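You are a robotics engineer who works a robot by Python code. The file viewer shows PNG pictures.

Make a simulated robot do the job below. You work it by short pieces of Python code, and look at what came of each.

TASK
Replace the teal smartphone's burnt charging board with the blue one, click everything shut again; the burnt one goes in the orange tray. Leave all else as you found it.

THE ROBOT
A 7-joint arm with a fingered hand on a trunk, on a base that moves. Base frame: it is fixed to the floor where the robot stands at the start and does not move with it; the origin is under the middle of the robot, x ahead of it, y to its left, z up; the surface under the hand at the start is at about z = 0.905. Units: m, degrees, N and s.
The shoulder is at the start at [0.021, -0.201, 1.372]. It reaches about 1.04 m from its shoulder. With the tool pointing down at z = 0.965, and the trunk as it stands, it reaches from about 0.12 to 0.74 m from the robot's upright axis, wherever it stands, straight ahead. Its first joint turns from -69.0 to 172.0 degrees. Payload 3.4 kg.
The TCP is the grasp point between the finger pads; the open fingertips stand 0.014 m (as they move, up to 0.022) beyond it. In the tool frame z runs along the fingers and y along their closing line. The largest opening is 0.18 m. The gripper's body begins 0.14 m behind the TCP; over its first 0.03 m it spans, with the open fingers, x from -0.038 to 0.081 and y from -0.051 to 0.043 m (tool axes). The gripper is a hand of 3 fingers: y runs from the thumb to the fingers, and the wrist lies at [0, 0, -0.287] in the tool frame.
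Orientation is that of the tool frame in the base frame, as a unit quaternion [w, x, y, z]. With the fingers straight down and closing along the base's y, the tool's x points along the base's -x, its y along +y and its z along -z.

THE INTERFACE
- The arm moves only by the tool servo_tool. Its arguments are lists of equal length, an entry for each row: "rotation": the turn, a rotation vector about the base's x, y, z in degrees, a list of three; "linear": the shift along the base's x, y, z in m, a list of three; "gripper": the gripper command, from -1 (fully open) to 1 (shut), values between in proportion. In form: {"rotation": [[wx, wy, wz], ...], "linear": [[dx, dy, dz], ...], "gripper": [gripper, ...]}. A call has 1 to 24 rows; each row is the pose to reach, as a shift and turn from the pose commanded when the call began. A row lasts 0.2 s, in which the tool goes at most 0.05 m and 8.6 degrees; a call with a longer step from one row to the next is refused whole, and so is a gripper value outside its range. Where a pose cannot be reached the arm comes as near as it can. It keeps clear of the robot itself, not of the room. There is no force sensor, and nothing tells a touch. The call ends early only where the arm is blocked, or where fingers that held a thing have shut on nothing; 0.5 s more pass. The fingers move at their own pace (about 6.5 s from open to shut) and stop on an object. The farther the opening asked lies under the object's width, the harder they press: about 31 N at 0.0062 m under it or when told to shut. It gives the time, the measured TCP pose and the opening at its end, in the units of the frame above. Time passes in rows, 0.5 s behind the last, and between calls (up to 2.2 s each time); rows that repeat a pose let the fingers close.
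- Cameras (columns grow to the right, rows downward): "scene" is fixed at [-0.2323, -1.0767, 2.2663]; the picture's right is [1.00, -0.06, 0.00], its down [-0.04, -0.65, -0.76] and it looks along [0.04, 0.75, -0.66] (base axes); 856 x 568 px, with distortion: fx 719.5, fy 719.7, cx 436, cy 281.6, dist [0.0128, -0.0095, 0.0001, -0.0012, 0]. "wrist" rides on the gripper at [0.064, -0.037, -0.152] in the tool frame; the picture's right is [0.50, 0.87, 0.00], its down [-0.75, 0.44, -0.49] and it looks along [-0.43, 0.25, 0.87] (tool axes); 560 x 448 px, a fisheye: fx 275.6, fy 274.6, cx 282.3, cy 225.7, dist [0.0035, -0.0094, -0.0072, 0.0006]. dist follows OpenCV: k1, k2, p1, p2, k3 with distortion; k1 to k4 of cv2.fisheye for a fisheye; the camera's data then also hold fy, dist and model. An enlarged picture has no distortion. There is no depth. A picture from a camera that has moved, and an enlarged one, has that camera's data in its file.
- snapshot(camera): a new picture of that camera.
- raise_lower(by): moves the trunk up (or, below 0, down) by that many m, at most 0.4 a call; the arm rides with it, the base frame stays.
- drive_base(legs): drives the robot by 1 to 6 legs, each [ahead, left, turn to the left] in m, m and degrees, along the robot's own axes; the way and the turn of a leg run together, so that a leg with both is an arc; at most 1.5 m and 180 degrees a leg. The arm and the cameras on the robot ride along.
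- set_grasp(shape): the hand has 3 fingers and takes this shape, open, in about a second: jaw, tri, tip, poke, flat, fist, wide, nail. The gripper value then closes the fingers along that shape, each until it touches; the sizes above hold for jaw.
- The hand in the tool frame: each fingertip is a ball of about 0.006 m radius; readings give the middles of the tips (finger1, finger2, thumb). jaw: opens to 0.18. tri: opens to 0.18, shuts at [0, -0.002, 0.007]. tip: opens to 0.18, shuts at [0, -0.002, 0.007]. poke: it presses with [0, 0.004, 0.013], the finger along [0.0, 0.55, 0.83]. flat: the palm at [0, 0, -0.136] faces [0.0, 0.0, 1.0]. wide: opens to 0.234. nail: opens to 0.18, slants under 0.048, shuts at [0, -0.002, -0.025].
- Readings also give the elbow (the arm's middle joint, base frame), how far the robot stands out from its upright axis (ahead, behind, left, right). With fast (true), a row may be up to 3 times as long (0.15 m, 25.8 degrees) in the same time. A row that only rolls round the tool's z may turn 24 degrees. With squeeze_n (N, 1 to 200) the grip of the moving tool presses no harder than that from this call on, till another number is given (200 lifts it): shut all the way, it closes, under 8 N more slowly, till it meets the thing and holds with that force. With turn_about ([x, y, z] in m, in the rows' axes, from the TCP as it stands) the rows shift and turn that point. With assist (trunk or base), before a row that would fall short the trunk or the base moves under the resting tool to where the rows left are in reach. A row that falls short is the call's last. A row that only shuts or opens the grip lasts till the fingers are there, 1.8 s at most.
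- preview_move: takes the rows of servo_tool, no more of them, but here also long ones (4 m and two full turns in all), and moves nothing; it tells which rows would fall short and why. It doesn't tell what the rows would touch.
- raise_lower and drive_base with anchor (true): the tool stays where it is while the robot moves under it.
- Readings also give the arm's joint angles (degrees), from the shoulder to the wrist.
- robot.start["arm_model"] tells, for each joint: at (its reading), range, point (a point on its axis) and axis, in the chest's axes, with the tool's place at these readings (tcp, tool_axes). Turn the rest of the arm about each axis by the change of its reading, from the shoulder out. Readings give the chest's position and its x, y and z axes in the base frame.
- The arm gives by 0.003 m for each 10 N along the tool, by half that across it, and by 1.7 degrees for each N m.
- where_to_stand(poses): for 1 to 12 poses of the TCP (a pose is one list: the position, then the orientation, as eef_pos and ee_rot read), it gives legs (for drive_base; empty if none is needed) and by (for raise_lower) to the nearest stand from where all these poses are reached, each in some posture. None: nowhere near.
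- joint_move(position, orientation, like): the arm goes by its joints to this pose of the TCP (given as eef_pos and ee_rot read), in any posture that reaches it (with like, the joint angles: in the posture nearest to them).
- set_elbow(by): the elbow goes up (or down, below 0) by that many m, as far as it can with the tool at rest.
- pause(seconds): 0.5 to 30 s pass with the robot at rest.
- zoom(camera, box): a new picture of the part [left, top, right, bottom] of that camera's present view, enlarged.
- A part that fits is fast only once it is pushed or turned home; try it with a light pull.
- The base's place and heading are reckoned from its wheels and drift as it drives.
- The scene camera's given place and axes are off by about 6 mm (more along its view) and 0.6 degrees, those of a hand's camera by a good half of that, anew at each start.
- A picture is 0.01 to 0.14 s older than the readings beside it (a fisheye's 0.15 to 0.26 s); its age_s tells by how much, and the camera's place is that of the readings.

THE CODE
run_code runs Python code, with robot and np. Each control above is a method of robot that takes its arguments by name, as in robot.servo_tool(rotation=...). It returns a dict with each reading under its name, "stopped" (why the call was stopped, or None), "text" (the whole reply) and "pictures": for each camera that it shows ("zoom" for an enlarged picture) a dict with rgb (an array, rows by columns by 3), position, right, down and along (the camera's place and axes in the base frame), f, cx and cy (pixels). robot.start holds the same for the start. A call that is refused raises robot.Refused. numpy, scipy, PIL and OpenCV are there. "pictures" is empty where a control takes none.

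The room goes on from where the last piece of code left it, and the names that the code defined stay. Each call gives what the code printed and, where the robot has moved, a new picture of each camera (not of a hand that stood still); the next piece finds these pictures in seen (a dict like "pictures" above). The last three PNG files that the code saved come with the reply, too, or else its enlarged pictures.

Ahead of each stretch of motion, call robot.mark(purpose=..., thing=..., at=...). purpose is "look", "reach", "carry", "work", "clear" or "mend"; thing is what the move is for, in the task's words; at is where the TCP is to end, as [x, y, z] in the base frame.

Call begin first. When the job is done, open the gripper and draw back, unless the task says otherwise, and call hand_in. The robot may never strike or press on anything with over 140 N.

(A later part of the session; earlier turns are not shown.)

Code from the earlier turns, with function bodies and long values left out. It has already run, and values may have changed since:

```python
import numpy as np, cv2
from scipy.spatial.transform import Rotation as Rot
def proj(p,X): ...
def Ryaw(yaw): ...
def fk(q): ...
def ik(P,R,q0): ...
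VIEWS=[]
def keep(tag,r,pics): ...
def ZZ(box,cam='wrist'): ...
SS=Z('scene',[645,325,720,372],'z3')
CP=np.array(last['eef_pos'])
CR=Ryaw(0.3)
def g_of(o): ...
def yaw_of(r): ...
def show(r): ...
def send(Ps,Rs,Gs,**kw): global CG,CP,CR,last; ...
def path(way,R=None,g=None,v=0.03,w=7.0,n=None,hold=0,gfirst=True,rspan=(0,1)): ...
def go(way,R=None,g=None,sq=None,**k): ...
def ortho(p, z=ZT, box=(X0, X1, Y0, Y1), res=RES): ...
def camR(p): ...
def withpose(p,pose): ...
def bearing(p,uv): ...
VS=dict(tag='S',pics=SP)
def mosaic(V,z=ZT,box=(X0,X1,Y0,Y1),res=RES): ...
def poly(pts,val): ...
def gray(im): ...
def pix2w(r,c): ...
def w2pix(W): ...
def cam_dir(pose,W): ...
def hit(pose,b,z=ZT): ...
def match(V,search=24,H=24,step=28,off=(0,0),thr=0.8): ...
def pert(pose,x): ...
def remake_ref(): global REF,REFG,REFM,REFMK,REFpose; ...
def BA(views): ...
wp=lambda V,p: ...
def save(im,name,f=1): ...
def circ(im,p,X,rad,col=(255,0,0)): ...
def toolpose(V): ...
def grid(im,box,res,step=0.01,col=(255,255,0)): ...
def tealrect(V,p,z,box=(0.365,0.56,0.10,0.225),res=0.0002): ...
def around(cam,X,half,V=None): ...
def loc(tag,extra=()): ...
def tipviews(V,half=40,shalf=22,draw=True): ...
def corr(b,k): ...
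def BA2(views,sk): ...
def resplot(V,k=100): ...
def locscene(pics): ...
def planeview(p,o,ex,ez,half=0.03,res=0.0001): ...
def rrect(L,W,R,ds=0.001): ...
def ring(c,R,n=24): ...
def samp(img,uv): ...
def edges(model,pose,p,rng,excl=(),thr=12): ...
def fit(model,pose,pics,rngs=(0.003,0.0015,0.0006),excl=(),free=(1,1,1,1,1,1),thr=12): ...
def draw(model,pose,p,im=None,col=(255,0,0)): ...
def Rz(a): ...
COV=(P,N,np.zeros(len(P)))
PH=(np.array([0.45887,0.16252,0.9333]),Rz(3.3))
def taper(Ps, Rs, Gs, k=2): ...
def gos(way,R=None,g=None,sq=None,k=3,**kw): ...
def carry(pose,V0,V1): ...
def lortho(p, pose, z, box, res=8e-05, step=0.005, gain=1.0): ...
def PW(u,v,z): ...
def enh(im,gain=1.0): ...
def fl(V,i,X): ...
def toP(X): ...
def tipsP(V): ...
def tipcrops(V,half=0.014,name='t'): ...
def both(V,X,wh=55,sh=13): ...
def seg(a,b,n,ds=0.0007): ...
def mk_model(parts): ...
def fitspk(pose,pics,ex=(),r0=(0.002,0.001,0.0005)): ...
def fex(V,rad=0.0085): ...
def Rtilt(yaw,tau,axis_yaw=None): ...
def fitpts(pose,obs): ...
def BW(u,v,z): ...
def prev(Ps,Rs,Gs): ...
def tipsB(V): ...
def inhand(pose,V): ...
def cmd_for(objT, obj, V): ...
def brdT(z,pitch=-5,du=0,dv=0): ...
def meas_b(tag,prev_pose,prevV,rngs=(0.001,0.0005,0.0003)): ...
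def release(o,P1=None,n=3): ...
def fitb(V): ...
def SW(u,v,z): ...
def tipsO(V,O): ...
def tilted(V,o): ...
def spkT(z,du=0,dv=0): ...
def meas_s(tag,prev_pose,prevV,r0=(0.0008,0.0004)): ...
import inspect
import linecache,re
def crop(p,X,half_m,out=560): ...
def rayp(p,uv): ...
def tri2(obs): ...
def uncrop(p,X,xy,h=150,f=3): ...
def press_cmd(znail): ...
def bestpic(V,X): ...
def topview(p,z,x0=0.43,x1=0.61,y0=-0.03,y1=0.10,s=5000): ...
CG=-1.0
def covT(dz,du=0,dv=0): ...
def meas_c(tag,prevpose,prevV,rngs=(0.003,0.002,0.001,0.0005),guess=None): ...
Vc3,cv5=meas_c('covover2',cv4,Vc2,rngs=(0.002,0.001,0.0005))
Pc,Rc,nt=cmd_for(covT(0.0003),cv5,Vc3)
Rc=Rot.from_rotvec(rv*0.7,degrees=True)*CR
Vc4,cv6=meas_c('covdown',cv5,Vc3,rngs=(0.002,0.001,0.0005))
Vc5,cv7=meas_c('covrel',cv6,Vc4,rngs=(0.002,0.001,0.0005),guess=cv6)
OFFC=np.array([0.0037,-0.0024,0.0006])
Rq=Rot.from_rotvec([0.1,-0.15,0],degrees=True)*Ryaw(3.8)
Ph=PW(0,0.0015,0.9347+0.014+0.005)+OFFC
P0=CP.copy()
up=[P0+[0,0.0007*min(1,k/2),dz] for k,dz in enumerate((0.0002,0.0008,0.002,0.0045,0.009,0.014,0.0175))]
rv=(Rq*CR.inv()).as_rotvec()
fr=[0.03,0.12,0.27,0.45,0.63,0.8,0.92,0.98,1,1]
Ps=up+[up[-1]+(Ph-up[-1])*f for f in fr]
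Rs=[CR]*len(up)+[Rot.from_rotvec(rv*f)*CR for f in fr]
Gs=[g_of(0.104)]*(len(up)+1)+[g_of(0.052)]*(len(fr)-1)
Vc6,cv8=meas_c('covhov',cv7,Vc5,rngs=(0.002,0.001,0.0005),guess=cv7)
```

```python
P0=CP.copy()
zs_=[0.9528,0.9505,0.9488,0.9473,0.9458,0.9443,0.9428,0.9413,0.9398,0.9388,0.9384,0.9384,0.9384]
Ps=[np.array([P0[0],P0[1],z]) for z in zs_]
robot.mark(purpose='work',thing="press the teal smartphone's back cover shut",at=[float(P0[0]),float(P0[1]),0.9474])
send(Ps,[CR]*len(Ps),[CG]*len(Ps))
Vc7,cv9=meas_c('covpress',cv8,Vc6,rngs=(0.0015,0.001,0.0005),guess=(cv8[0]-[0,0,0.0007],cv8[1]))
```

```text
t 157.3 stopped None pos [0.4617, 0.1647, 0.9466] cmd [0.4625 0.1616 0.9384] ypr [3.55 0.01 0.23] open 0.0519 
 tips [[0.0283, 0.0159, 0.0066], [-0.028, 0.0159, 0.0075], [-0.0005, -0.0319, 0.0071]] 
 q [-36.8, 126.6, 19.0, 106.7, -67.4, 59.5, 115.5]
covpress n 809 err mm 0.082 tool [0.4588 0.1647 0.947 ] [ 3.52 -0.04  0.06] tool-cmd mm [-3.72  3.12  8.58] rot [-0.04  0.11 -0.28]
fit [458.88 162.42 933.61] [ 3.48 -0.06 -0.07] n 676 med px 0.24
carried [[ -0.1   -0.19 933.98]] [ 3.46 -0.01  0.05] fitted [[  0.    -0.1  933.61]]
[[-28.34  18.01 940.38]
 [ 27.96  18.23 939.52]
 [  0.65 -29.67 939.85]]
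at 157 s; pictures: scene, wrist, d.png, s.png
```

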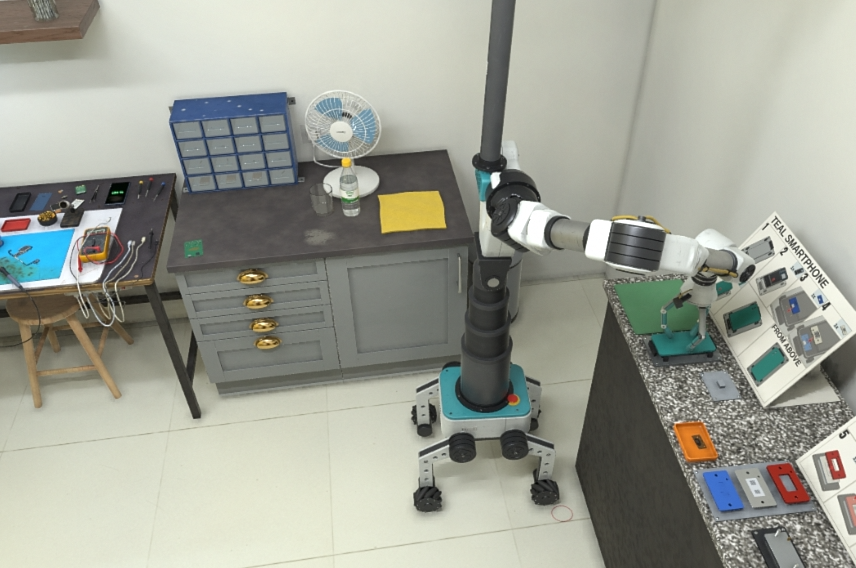

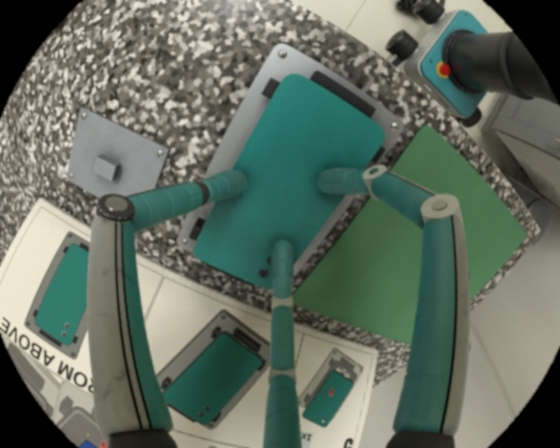

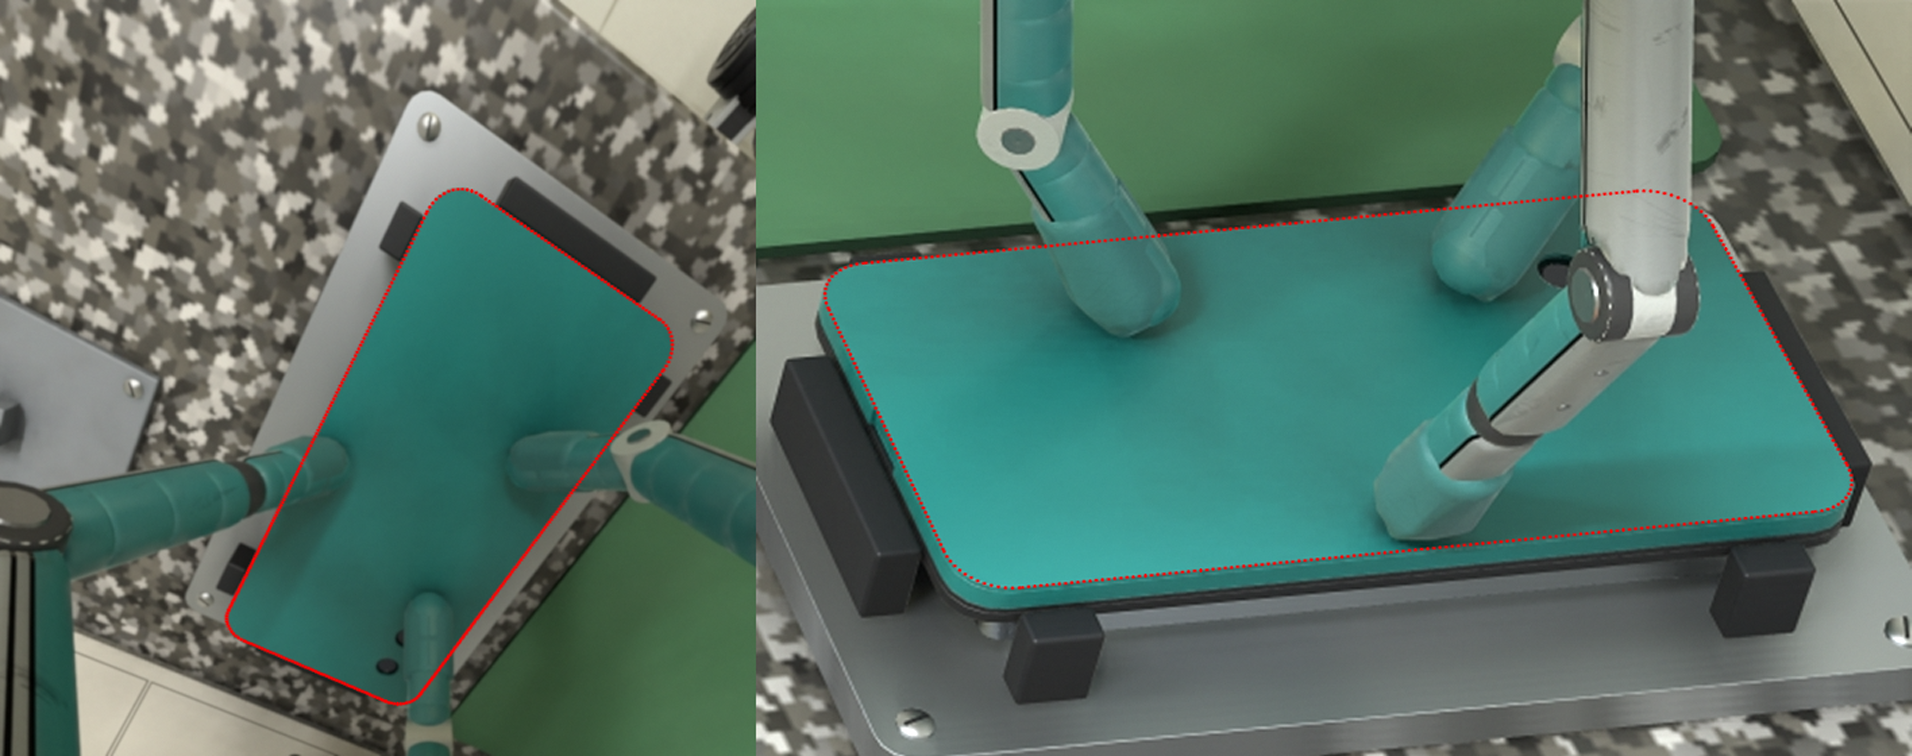

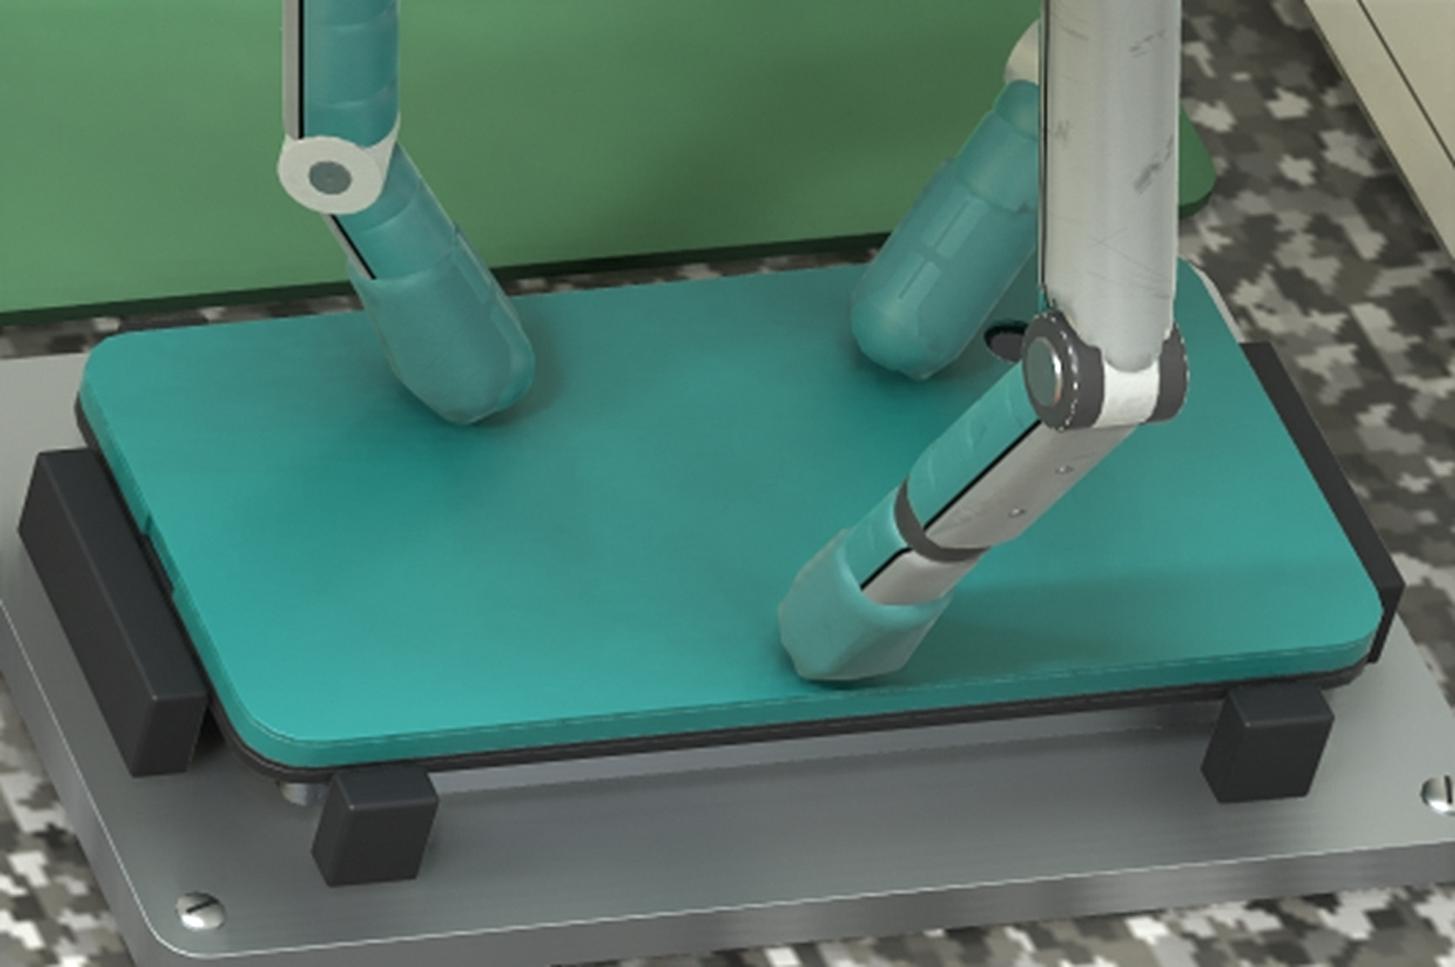

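```python
for i in (1,2,3):
    V=VIEWS[i];pcs=[wp(V,p) for p in V['pics'] if p['f']>300]
    pcs=[p for p in pcs if (np.abs(proj(p,PH[0]+PH[1].apply(COV[0]))-280).max(1)<270).sum()>30]
    try:
        q0=fit(COV,PH,pcs+[wp(VS,SS)],rngs=(0.0015,0.001,0.0005));print(V['tag'],len(pcs),toP(q0[0]))
    except Exception as e: print(e)
pn=Vc7['pc'][1]
rows=[]
for X_ in (PW(-0.070,-0.032,0.930),PW(0.070,-0.032,0.930),PW(-0.073,0.028,0.930)):
    rows.append(np.vstack([enh(crop(wp(VS,SS),X_,0.016,500)['rgb']),enh(crop(pn,X_,0.016,500)['rgb']),enh(crop(Vc6['pc'][1],X_,0.016,500)['rgb'])]))
save(np.hstack(rows),'cmp')
```

```text
fit [458.82 162.48 933.59] [ 3.32  0.01 -0.04] n 946 med px 0.24
B 3 [[ -0.05  -0.03 933.59]]
fit [458.94 162.56 933.5 ] [ 3.31 -0.   -0.06] n 1230 med px 0.24
C 5 [[  0.07   0.04 933.5 ]]
fit [458.89 162.5  933.55] [ 3.34  0.02 -0.09] n 994 med px 0.25
D 5 [[  0.01  -0.02 933.55]]
at 157 s; pictures: cmp.png
```

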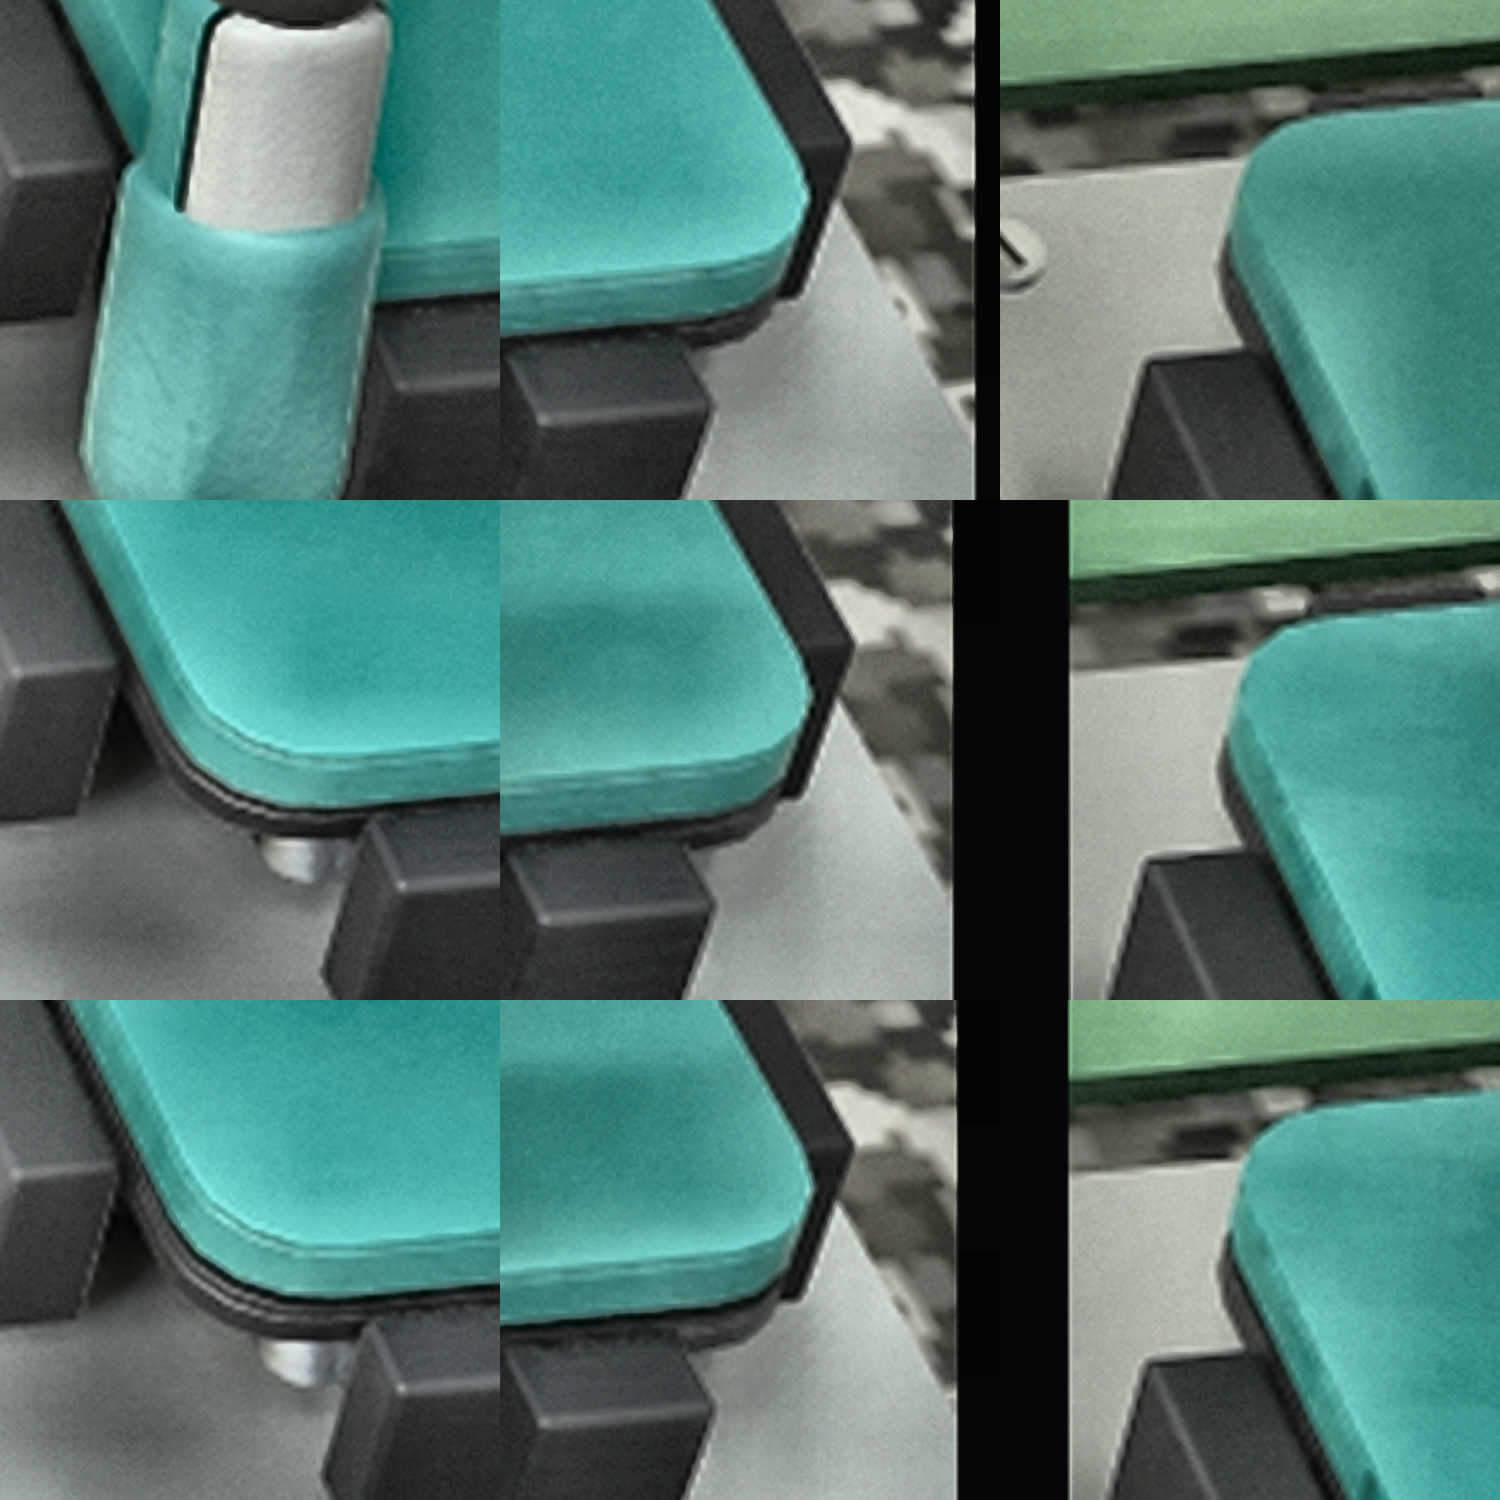

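```python
P0=CP.copy();tgt=np.array([P0[0],P0[1]+0.010,0.962])
robot.mark(purpose='clear',thing="the teal smartphone's back cover",at=[float(x) for x in tgt])
zs_=[0.940,0.944,0.949,0.954]
fr=[0.2,0.42,0.62,0.78,0.9,0.97,1,1]
Ps=[np.array([P0[0],P0[1],z]) for z in zs_];Ps+=[Ps[3]+(tgt-Ps[3])*f for f in fr]
send(Ps,[CR]*len(Ps),[CG]*4+[g_of(0.104)]*len(fr))
Vc8,cv10=meas_c('covafter',cv9,Vc7,rngs=(0.0015,0.001,0.0005),guess=(cv9[0]+[0,0,0.0005],cv9[1]))
print(toP(cv10[0]+cv10[1].apply([[a_*0.07,b_*0.033,0] for a_ in(-1,1) for b_ in (-1,1)])))
```

```text
t 159.8 stopped None pos [0.4611, 0.1749, 0.962] cmd [0.4625 0.1716 0.962 ] ypr [3.67 0.01 0.34] open 0.1031 
 tips [[0.0502, 0.0287, 0.0069], [-0.0495, 0.0288, 0.008], [-0.0001, -0.058, 0.0071]] 
 q [-34.9, 127.4, 19.4, 107.9, -66.3, 60.5, 116.5]
covafter n 844 err mm 0.075 tool [0.4589 0.1739 0.9611] [3.65 0.07 0.26] tool-cmd mm [-3.58  2.26 -0.87] rot [ 0.16  0.22 -0.15]
fit [458.89 162.46 933.61] [ 3.48 -0.02 -0.07] n 802 med px 0.24
carried [[  0.    -0.1  934.11]] [ 3.48 -0.06 -0.07] fitted [[  0.02  -0.06 933.61]]
[[-49.7   39.76 954.41]
 [ 50.    40.48 953.22]
 [  1.14 -46.63 953.76]]
[[-69.88 -33.28 933.63]
 [-70.09  32.72 933.55]
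 [ 70.12 -32.84 933.67]
 [ 69.91  33.16 933.59]]
at 160 s; pictures: scene, wrist, d.png, s.png
```

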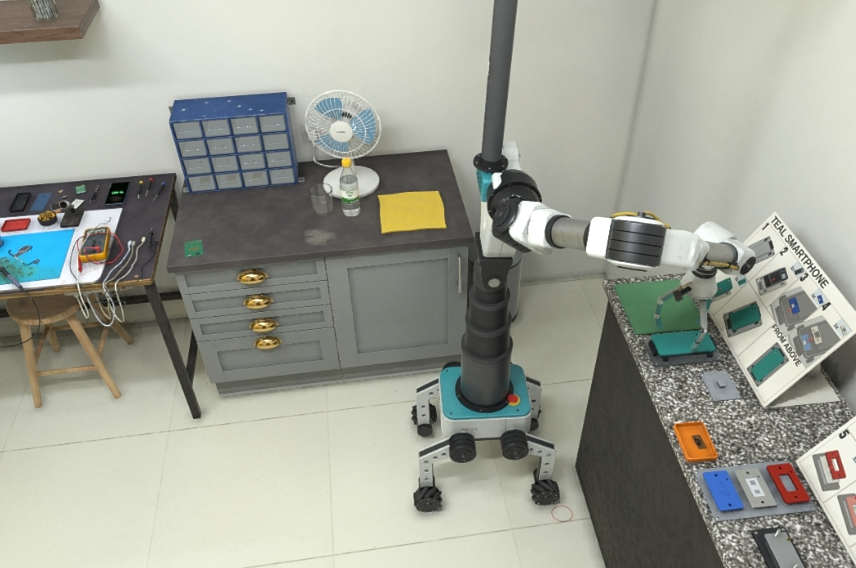

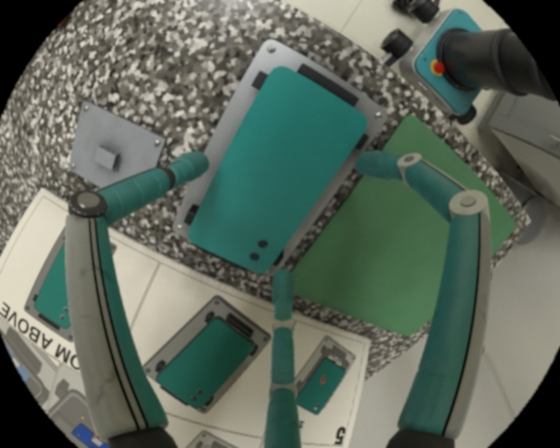

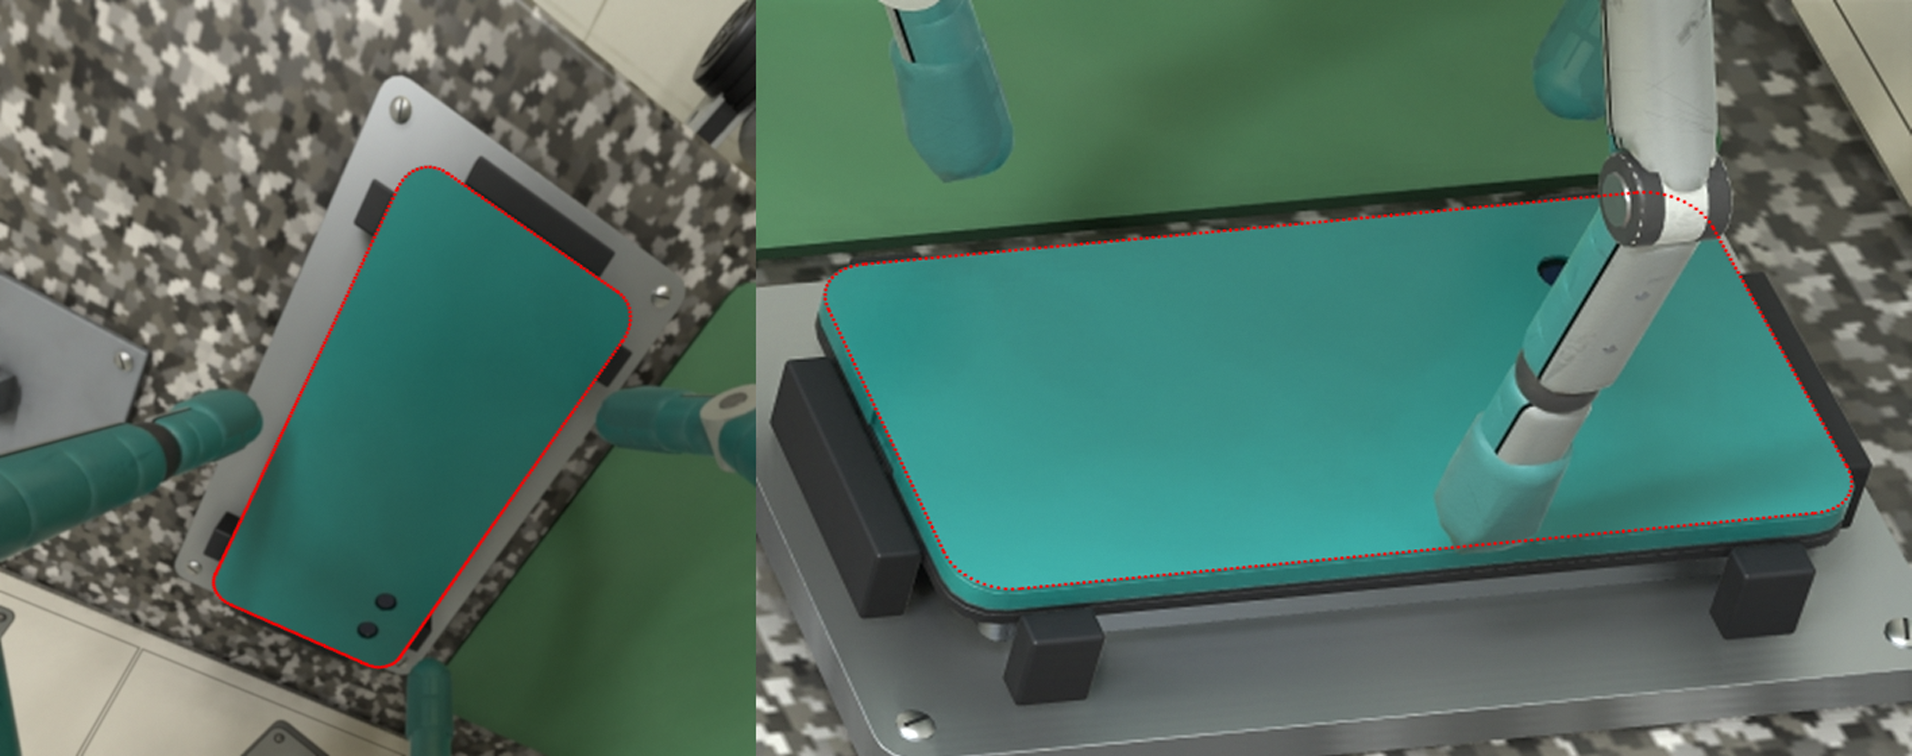

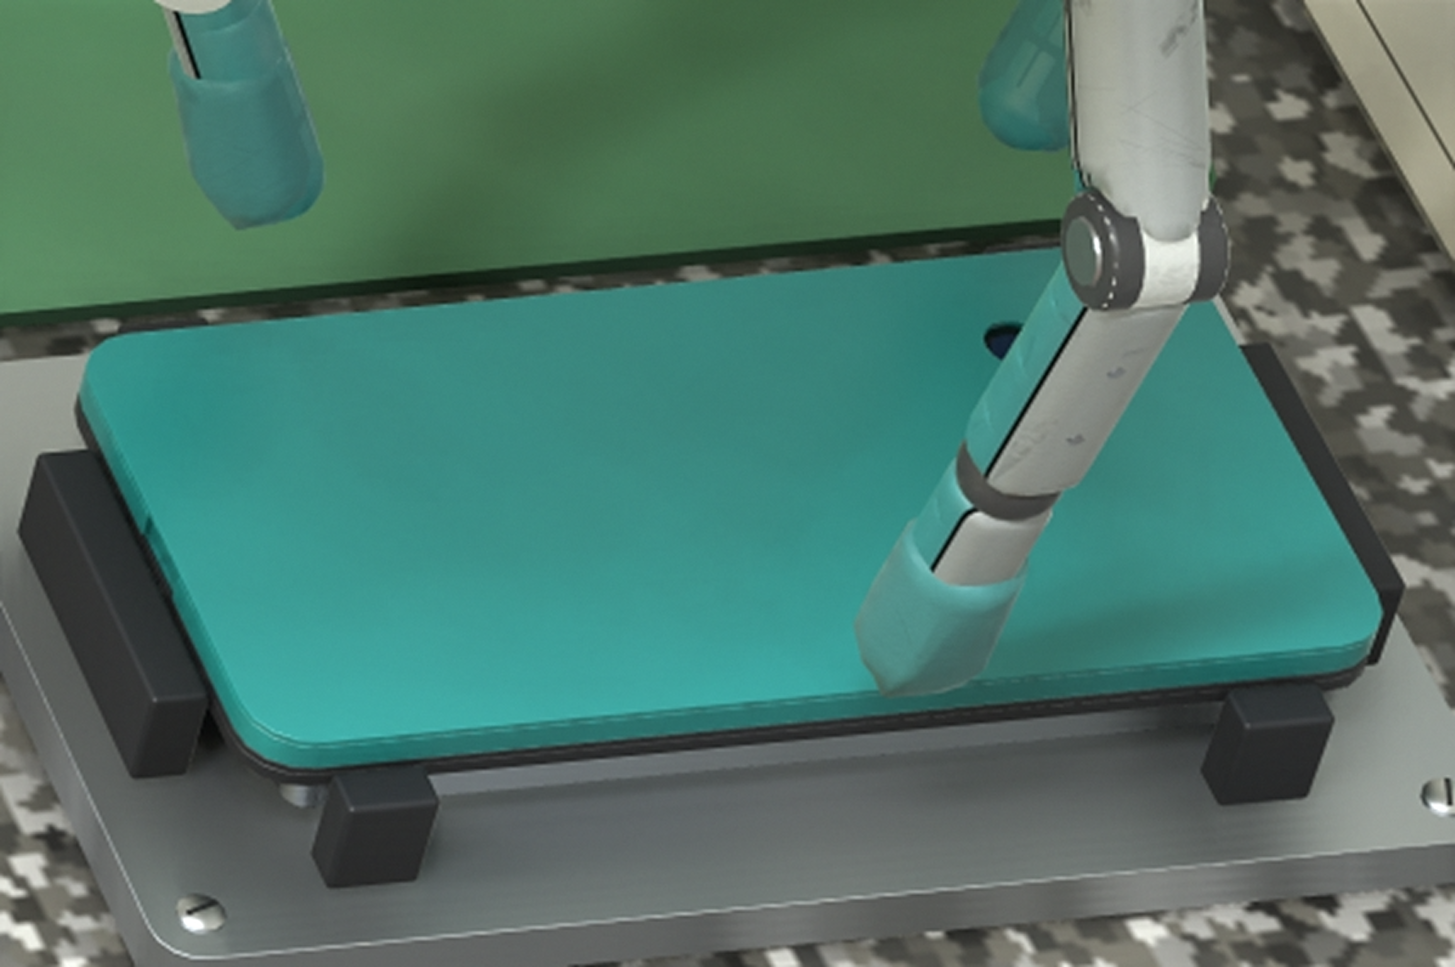

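```python
print([V['tag'] for V in VIEWS])
for k,v in list(globals().items()):
    if isinstance(v,tuple) and len(v)==2 and isinstance(v[1],Rot) and isinstance(v[0],np.ndarray) and v[0].shape==(3,):
        q=toP(v[0])[0]
        if abs(q[0]+58)<12 and abs(q[1])<6 and q[2]<945: print(k,q,v[1].as_euler('ZYX',degrees=True).round(2))
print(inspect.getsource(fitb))
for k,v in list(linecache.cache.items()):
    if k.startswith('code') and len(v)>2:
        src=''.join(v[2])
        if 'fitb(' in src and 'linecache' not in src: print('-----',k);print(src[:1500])
```

```text
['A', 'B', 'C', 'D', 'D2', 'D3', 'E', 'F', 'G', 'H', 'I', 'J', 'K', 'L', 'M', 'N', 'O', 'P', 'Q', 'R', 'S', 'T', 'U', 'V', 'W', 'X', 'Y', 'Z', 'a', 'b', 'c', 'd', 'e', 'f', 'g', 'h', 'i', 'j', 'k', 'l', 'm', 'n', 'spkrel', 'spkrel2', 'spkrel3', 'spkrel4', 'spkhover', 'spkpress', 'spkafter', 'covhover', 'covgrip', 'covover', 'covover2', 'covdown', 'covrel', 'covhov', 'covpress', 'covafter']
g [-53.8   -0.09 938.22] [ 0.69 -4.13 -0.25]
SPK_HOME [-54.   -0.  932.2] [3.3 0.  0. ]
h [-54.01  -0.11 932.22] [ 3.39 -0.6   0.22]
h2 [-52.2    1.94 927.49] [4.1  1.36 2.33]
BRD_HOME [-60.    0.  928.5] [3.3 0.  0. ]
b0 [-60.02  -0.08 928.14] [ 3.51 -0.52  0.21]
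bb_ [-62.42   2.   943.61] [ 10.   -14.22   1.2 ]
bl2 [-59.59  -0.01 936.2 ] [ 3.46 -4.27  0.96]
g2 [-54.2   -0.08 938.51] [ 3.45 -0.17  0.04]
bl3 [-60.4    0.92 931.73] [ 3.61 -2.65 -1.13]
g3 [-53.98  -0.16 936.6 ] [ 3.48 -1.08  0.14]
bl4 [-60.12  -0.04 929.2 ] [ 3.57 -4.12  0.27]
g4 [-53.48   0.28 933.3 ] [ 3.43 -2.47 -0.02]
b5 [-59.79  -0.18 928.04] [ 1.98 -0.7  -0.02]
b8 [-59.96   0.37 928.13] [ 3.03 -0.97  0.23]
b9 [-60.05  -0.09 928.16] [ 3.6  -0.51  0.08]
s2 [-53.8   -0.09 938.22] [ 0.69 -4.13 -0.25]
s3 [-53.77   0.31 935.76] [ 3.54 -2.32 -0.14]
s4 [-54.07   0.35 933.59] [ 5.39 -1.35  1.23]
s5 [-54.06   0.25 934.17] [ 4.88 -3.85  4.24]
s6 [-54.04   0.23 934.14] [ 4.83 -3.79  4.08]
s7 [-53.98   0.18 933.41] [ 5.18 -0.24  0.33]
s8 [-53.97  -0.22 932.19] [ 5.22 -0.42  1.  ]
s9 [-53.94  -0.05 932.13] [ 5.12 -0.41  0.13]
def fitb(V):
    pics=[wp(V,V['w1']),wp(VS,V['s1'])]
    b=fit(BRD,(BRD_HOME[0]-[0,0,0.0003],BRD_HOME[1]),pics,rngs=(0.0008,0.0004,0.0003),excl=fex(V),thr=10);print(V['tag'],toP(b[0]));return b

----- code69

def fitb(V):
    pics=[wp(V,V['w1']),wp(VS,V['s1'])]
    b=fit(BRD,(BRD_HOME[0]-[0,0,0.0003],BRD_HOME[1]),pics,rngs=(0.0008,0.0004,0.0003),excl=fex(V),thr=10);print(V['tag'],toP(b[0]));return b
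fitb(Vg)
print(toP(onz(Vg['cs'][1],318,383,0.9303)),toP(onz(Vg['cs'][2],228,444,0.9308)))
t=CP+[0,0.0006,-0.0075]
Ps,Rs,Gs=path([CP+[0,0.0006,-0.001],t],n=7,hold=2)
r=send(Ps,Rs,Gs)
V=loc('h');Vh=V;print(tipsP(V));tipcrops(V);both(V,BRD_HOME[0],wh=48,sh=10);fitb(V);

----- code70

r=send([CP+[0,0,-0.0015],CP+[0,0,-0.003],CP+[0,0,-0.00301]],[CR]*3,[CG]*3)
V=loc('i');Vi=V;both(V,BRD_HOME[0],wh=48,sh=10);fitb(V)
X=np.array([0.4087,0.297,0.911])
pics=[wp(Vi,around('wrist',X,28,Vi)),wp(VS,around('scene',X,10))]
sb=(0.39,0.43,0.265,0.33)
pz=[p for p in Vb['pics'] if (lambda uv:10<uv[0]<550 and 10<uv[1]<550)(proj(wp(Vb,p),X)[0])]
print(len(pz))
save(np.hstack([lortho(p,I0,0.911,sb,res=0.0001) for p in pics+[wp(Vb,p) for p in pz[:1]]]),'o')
at 160 s; pictures: none, as the robot has not moved
```

```python
tgt=np.array([0.385,0.215,1.07])
robot.mark(purpose='clear',thing='the teal smartphone',at=[float(x) for x in tgt])
Ps,Rs,Gs=path([CP+[-0.005,0.003,0.03],tgt],g=-1.0,n=13)
prev(Ps,Rs,Gs)
send(Ps,Rs,Gs)
f1=ZZ([600,280,856,568],'scene');save(f1['rgb'],'f1',1.7)
f2=around('scene',PH[0],24)
f3=ZZ([665,415,730,468],'scene')
save(np.hstack([f2['rgb'],f3['rgb']]),'f2')
now=robot.snapshot(camera='scene')['pictures']['scene']['rgb'];st=robot.start['pictures']['scene']['rgb']
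save(np.hstack([st[190:,570:],now[190:,570:]]),'f3',3)
```

```text
every row is in reach
fingertips at the last pose, as now bent (base frame): [[0.331, 0.243, 1.063], [0.431, 0.249, 1.062], [0.387, 0.159, 1.063]]
t 162.8 stopped None pos [0.3825, 0.2155, 1.069] cmd [0.385 0.215 1.07 ] ypr [ 3.67 -0.1   0.35] open 0.1787 
 tips [[0.0838, 0.0482, 0.0067], [-0.0841, 0.048, 0.0067], [0.0003, -0.0963, 0.0071]] 
 q [-15.9, 125.4, 20.0, 120.5, -61.0, 72.2, 124.3]
at 163 s; pictures: scene, wrist, f1.png, f2.png, f3.png
```

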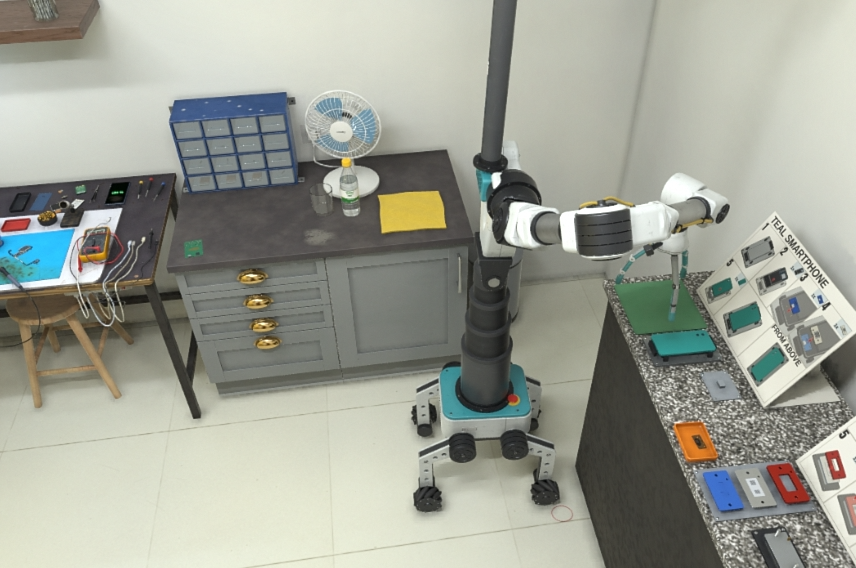

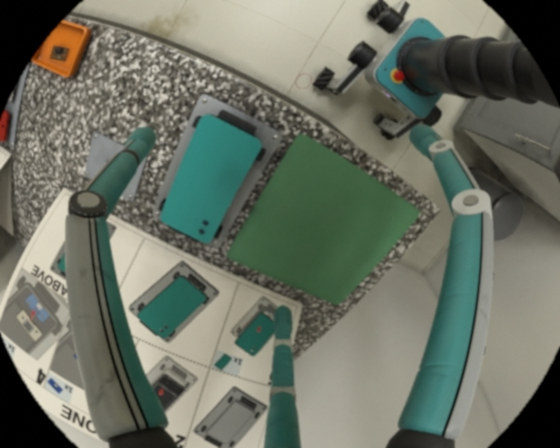

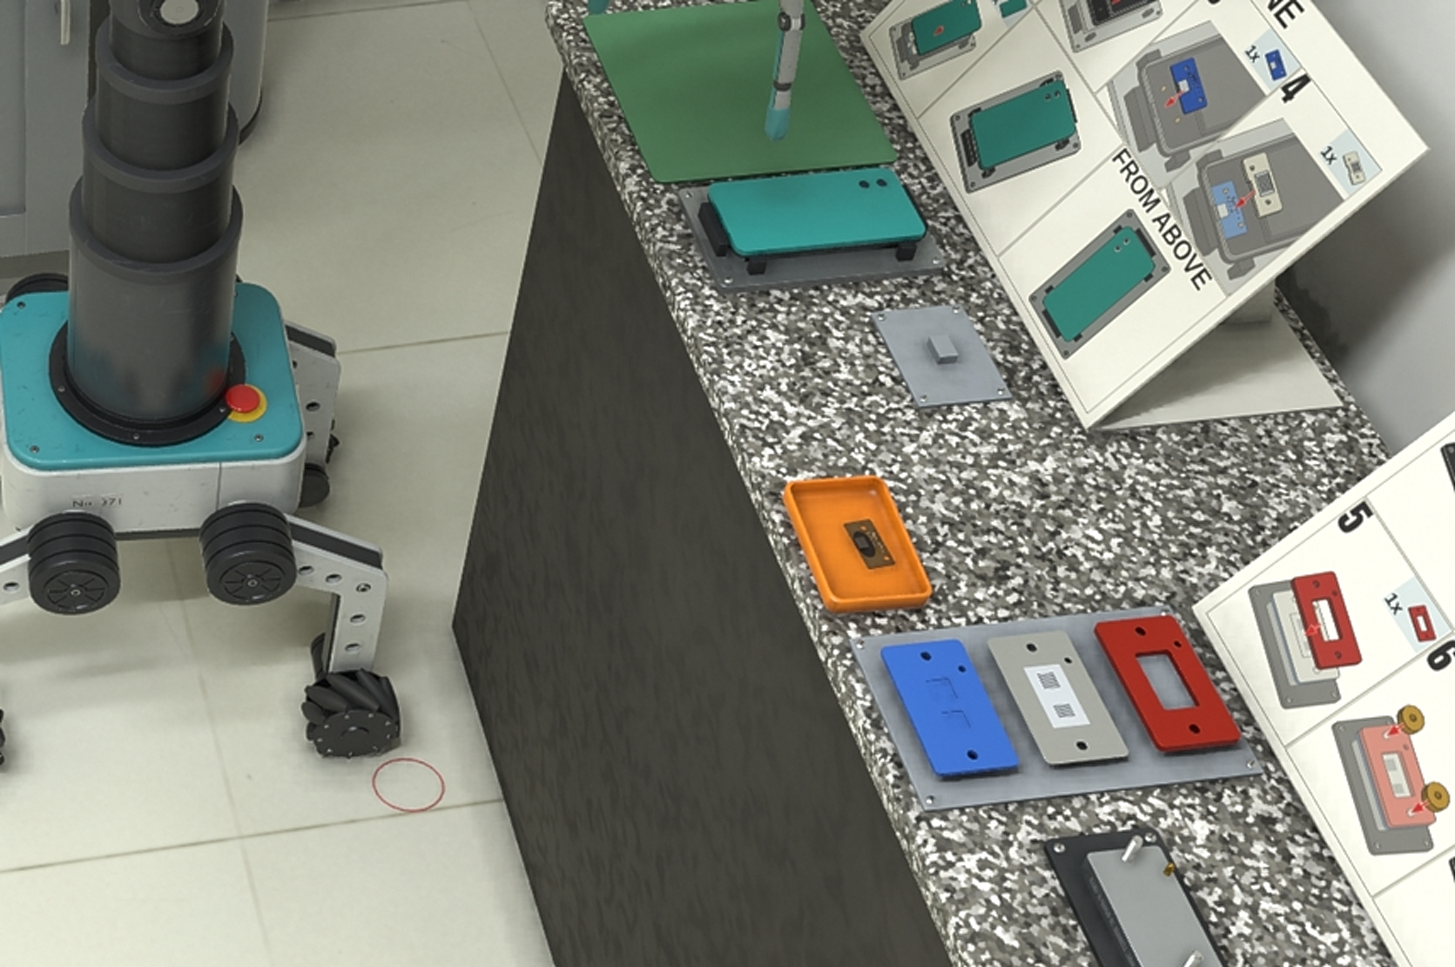

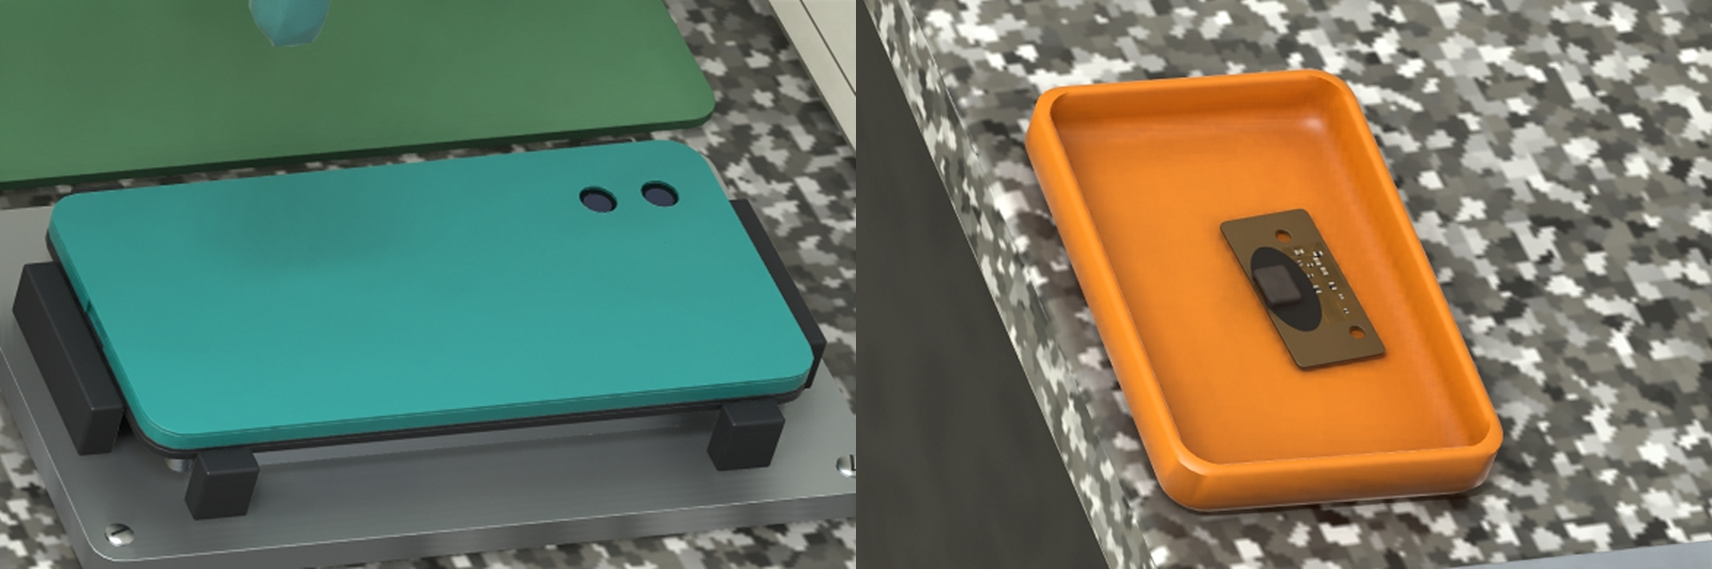

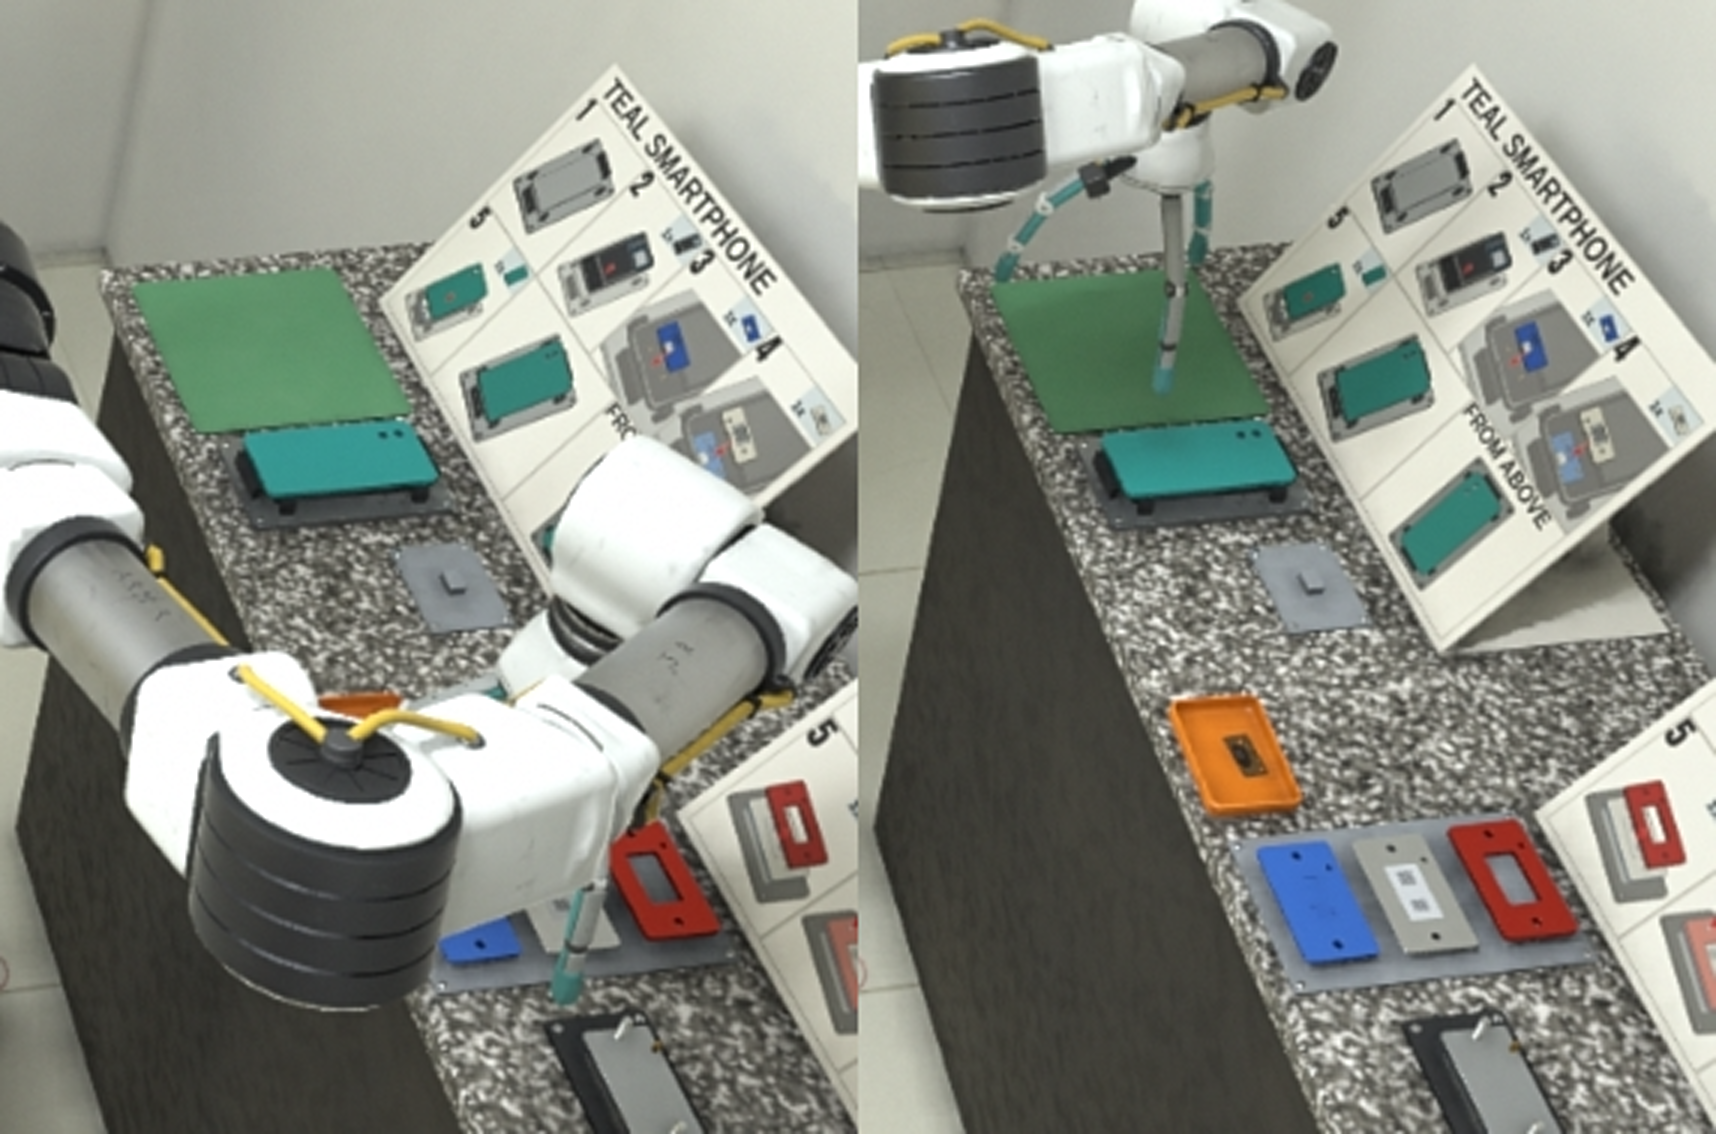

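Request:
hand_in()

```text
Handed in.
```

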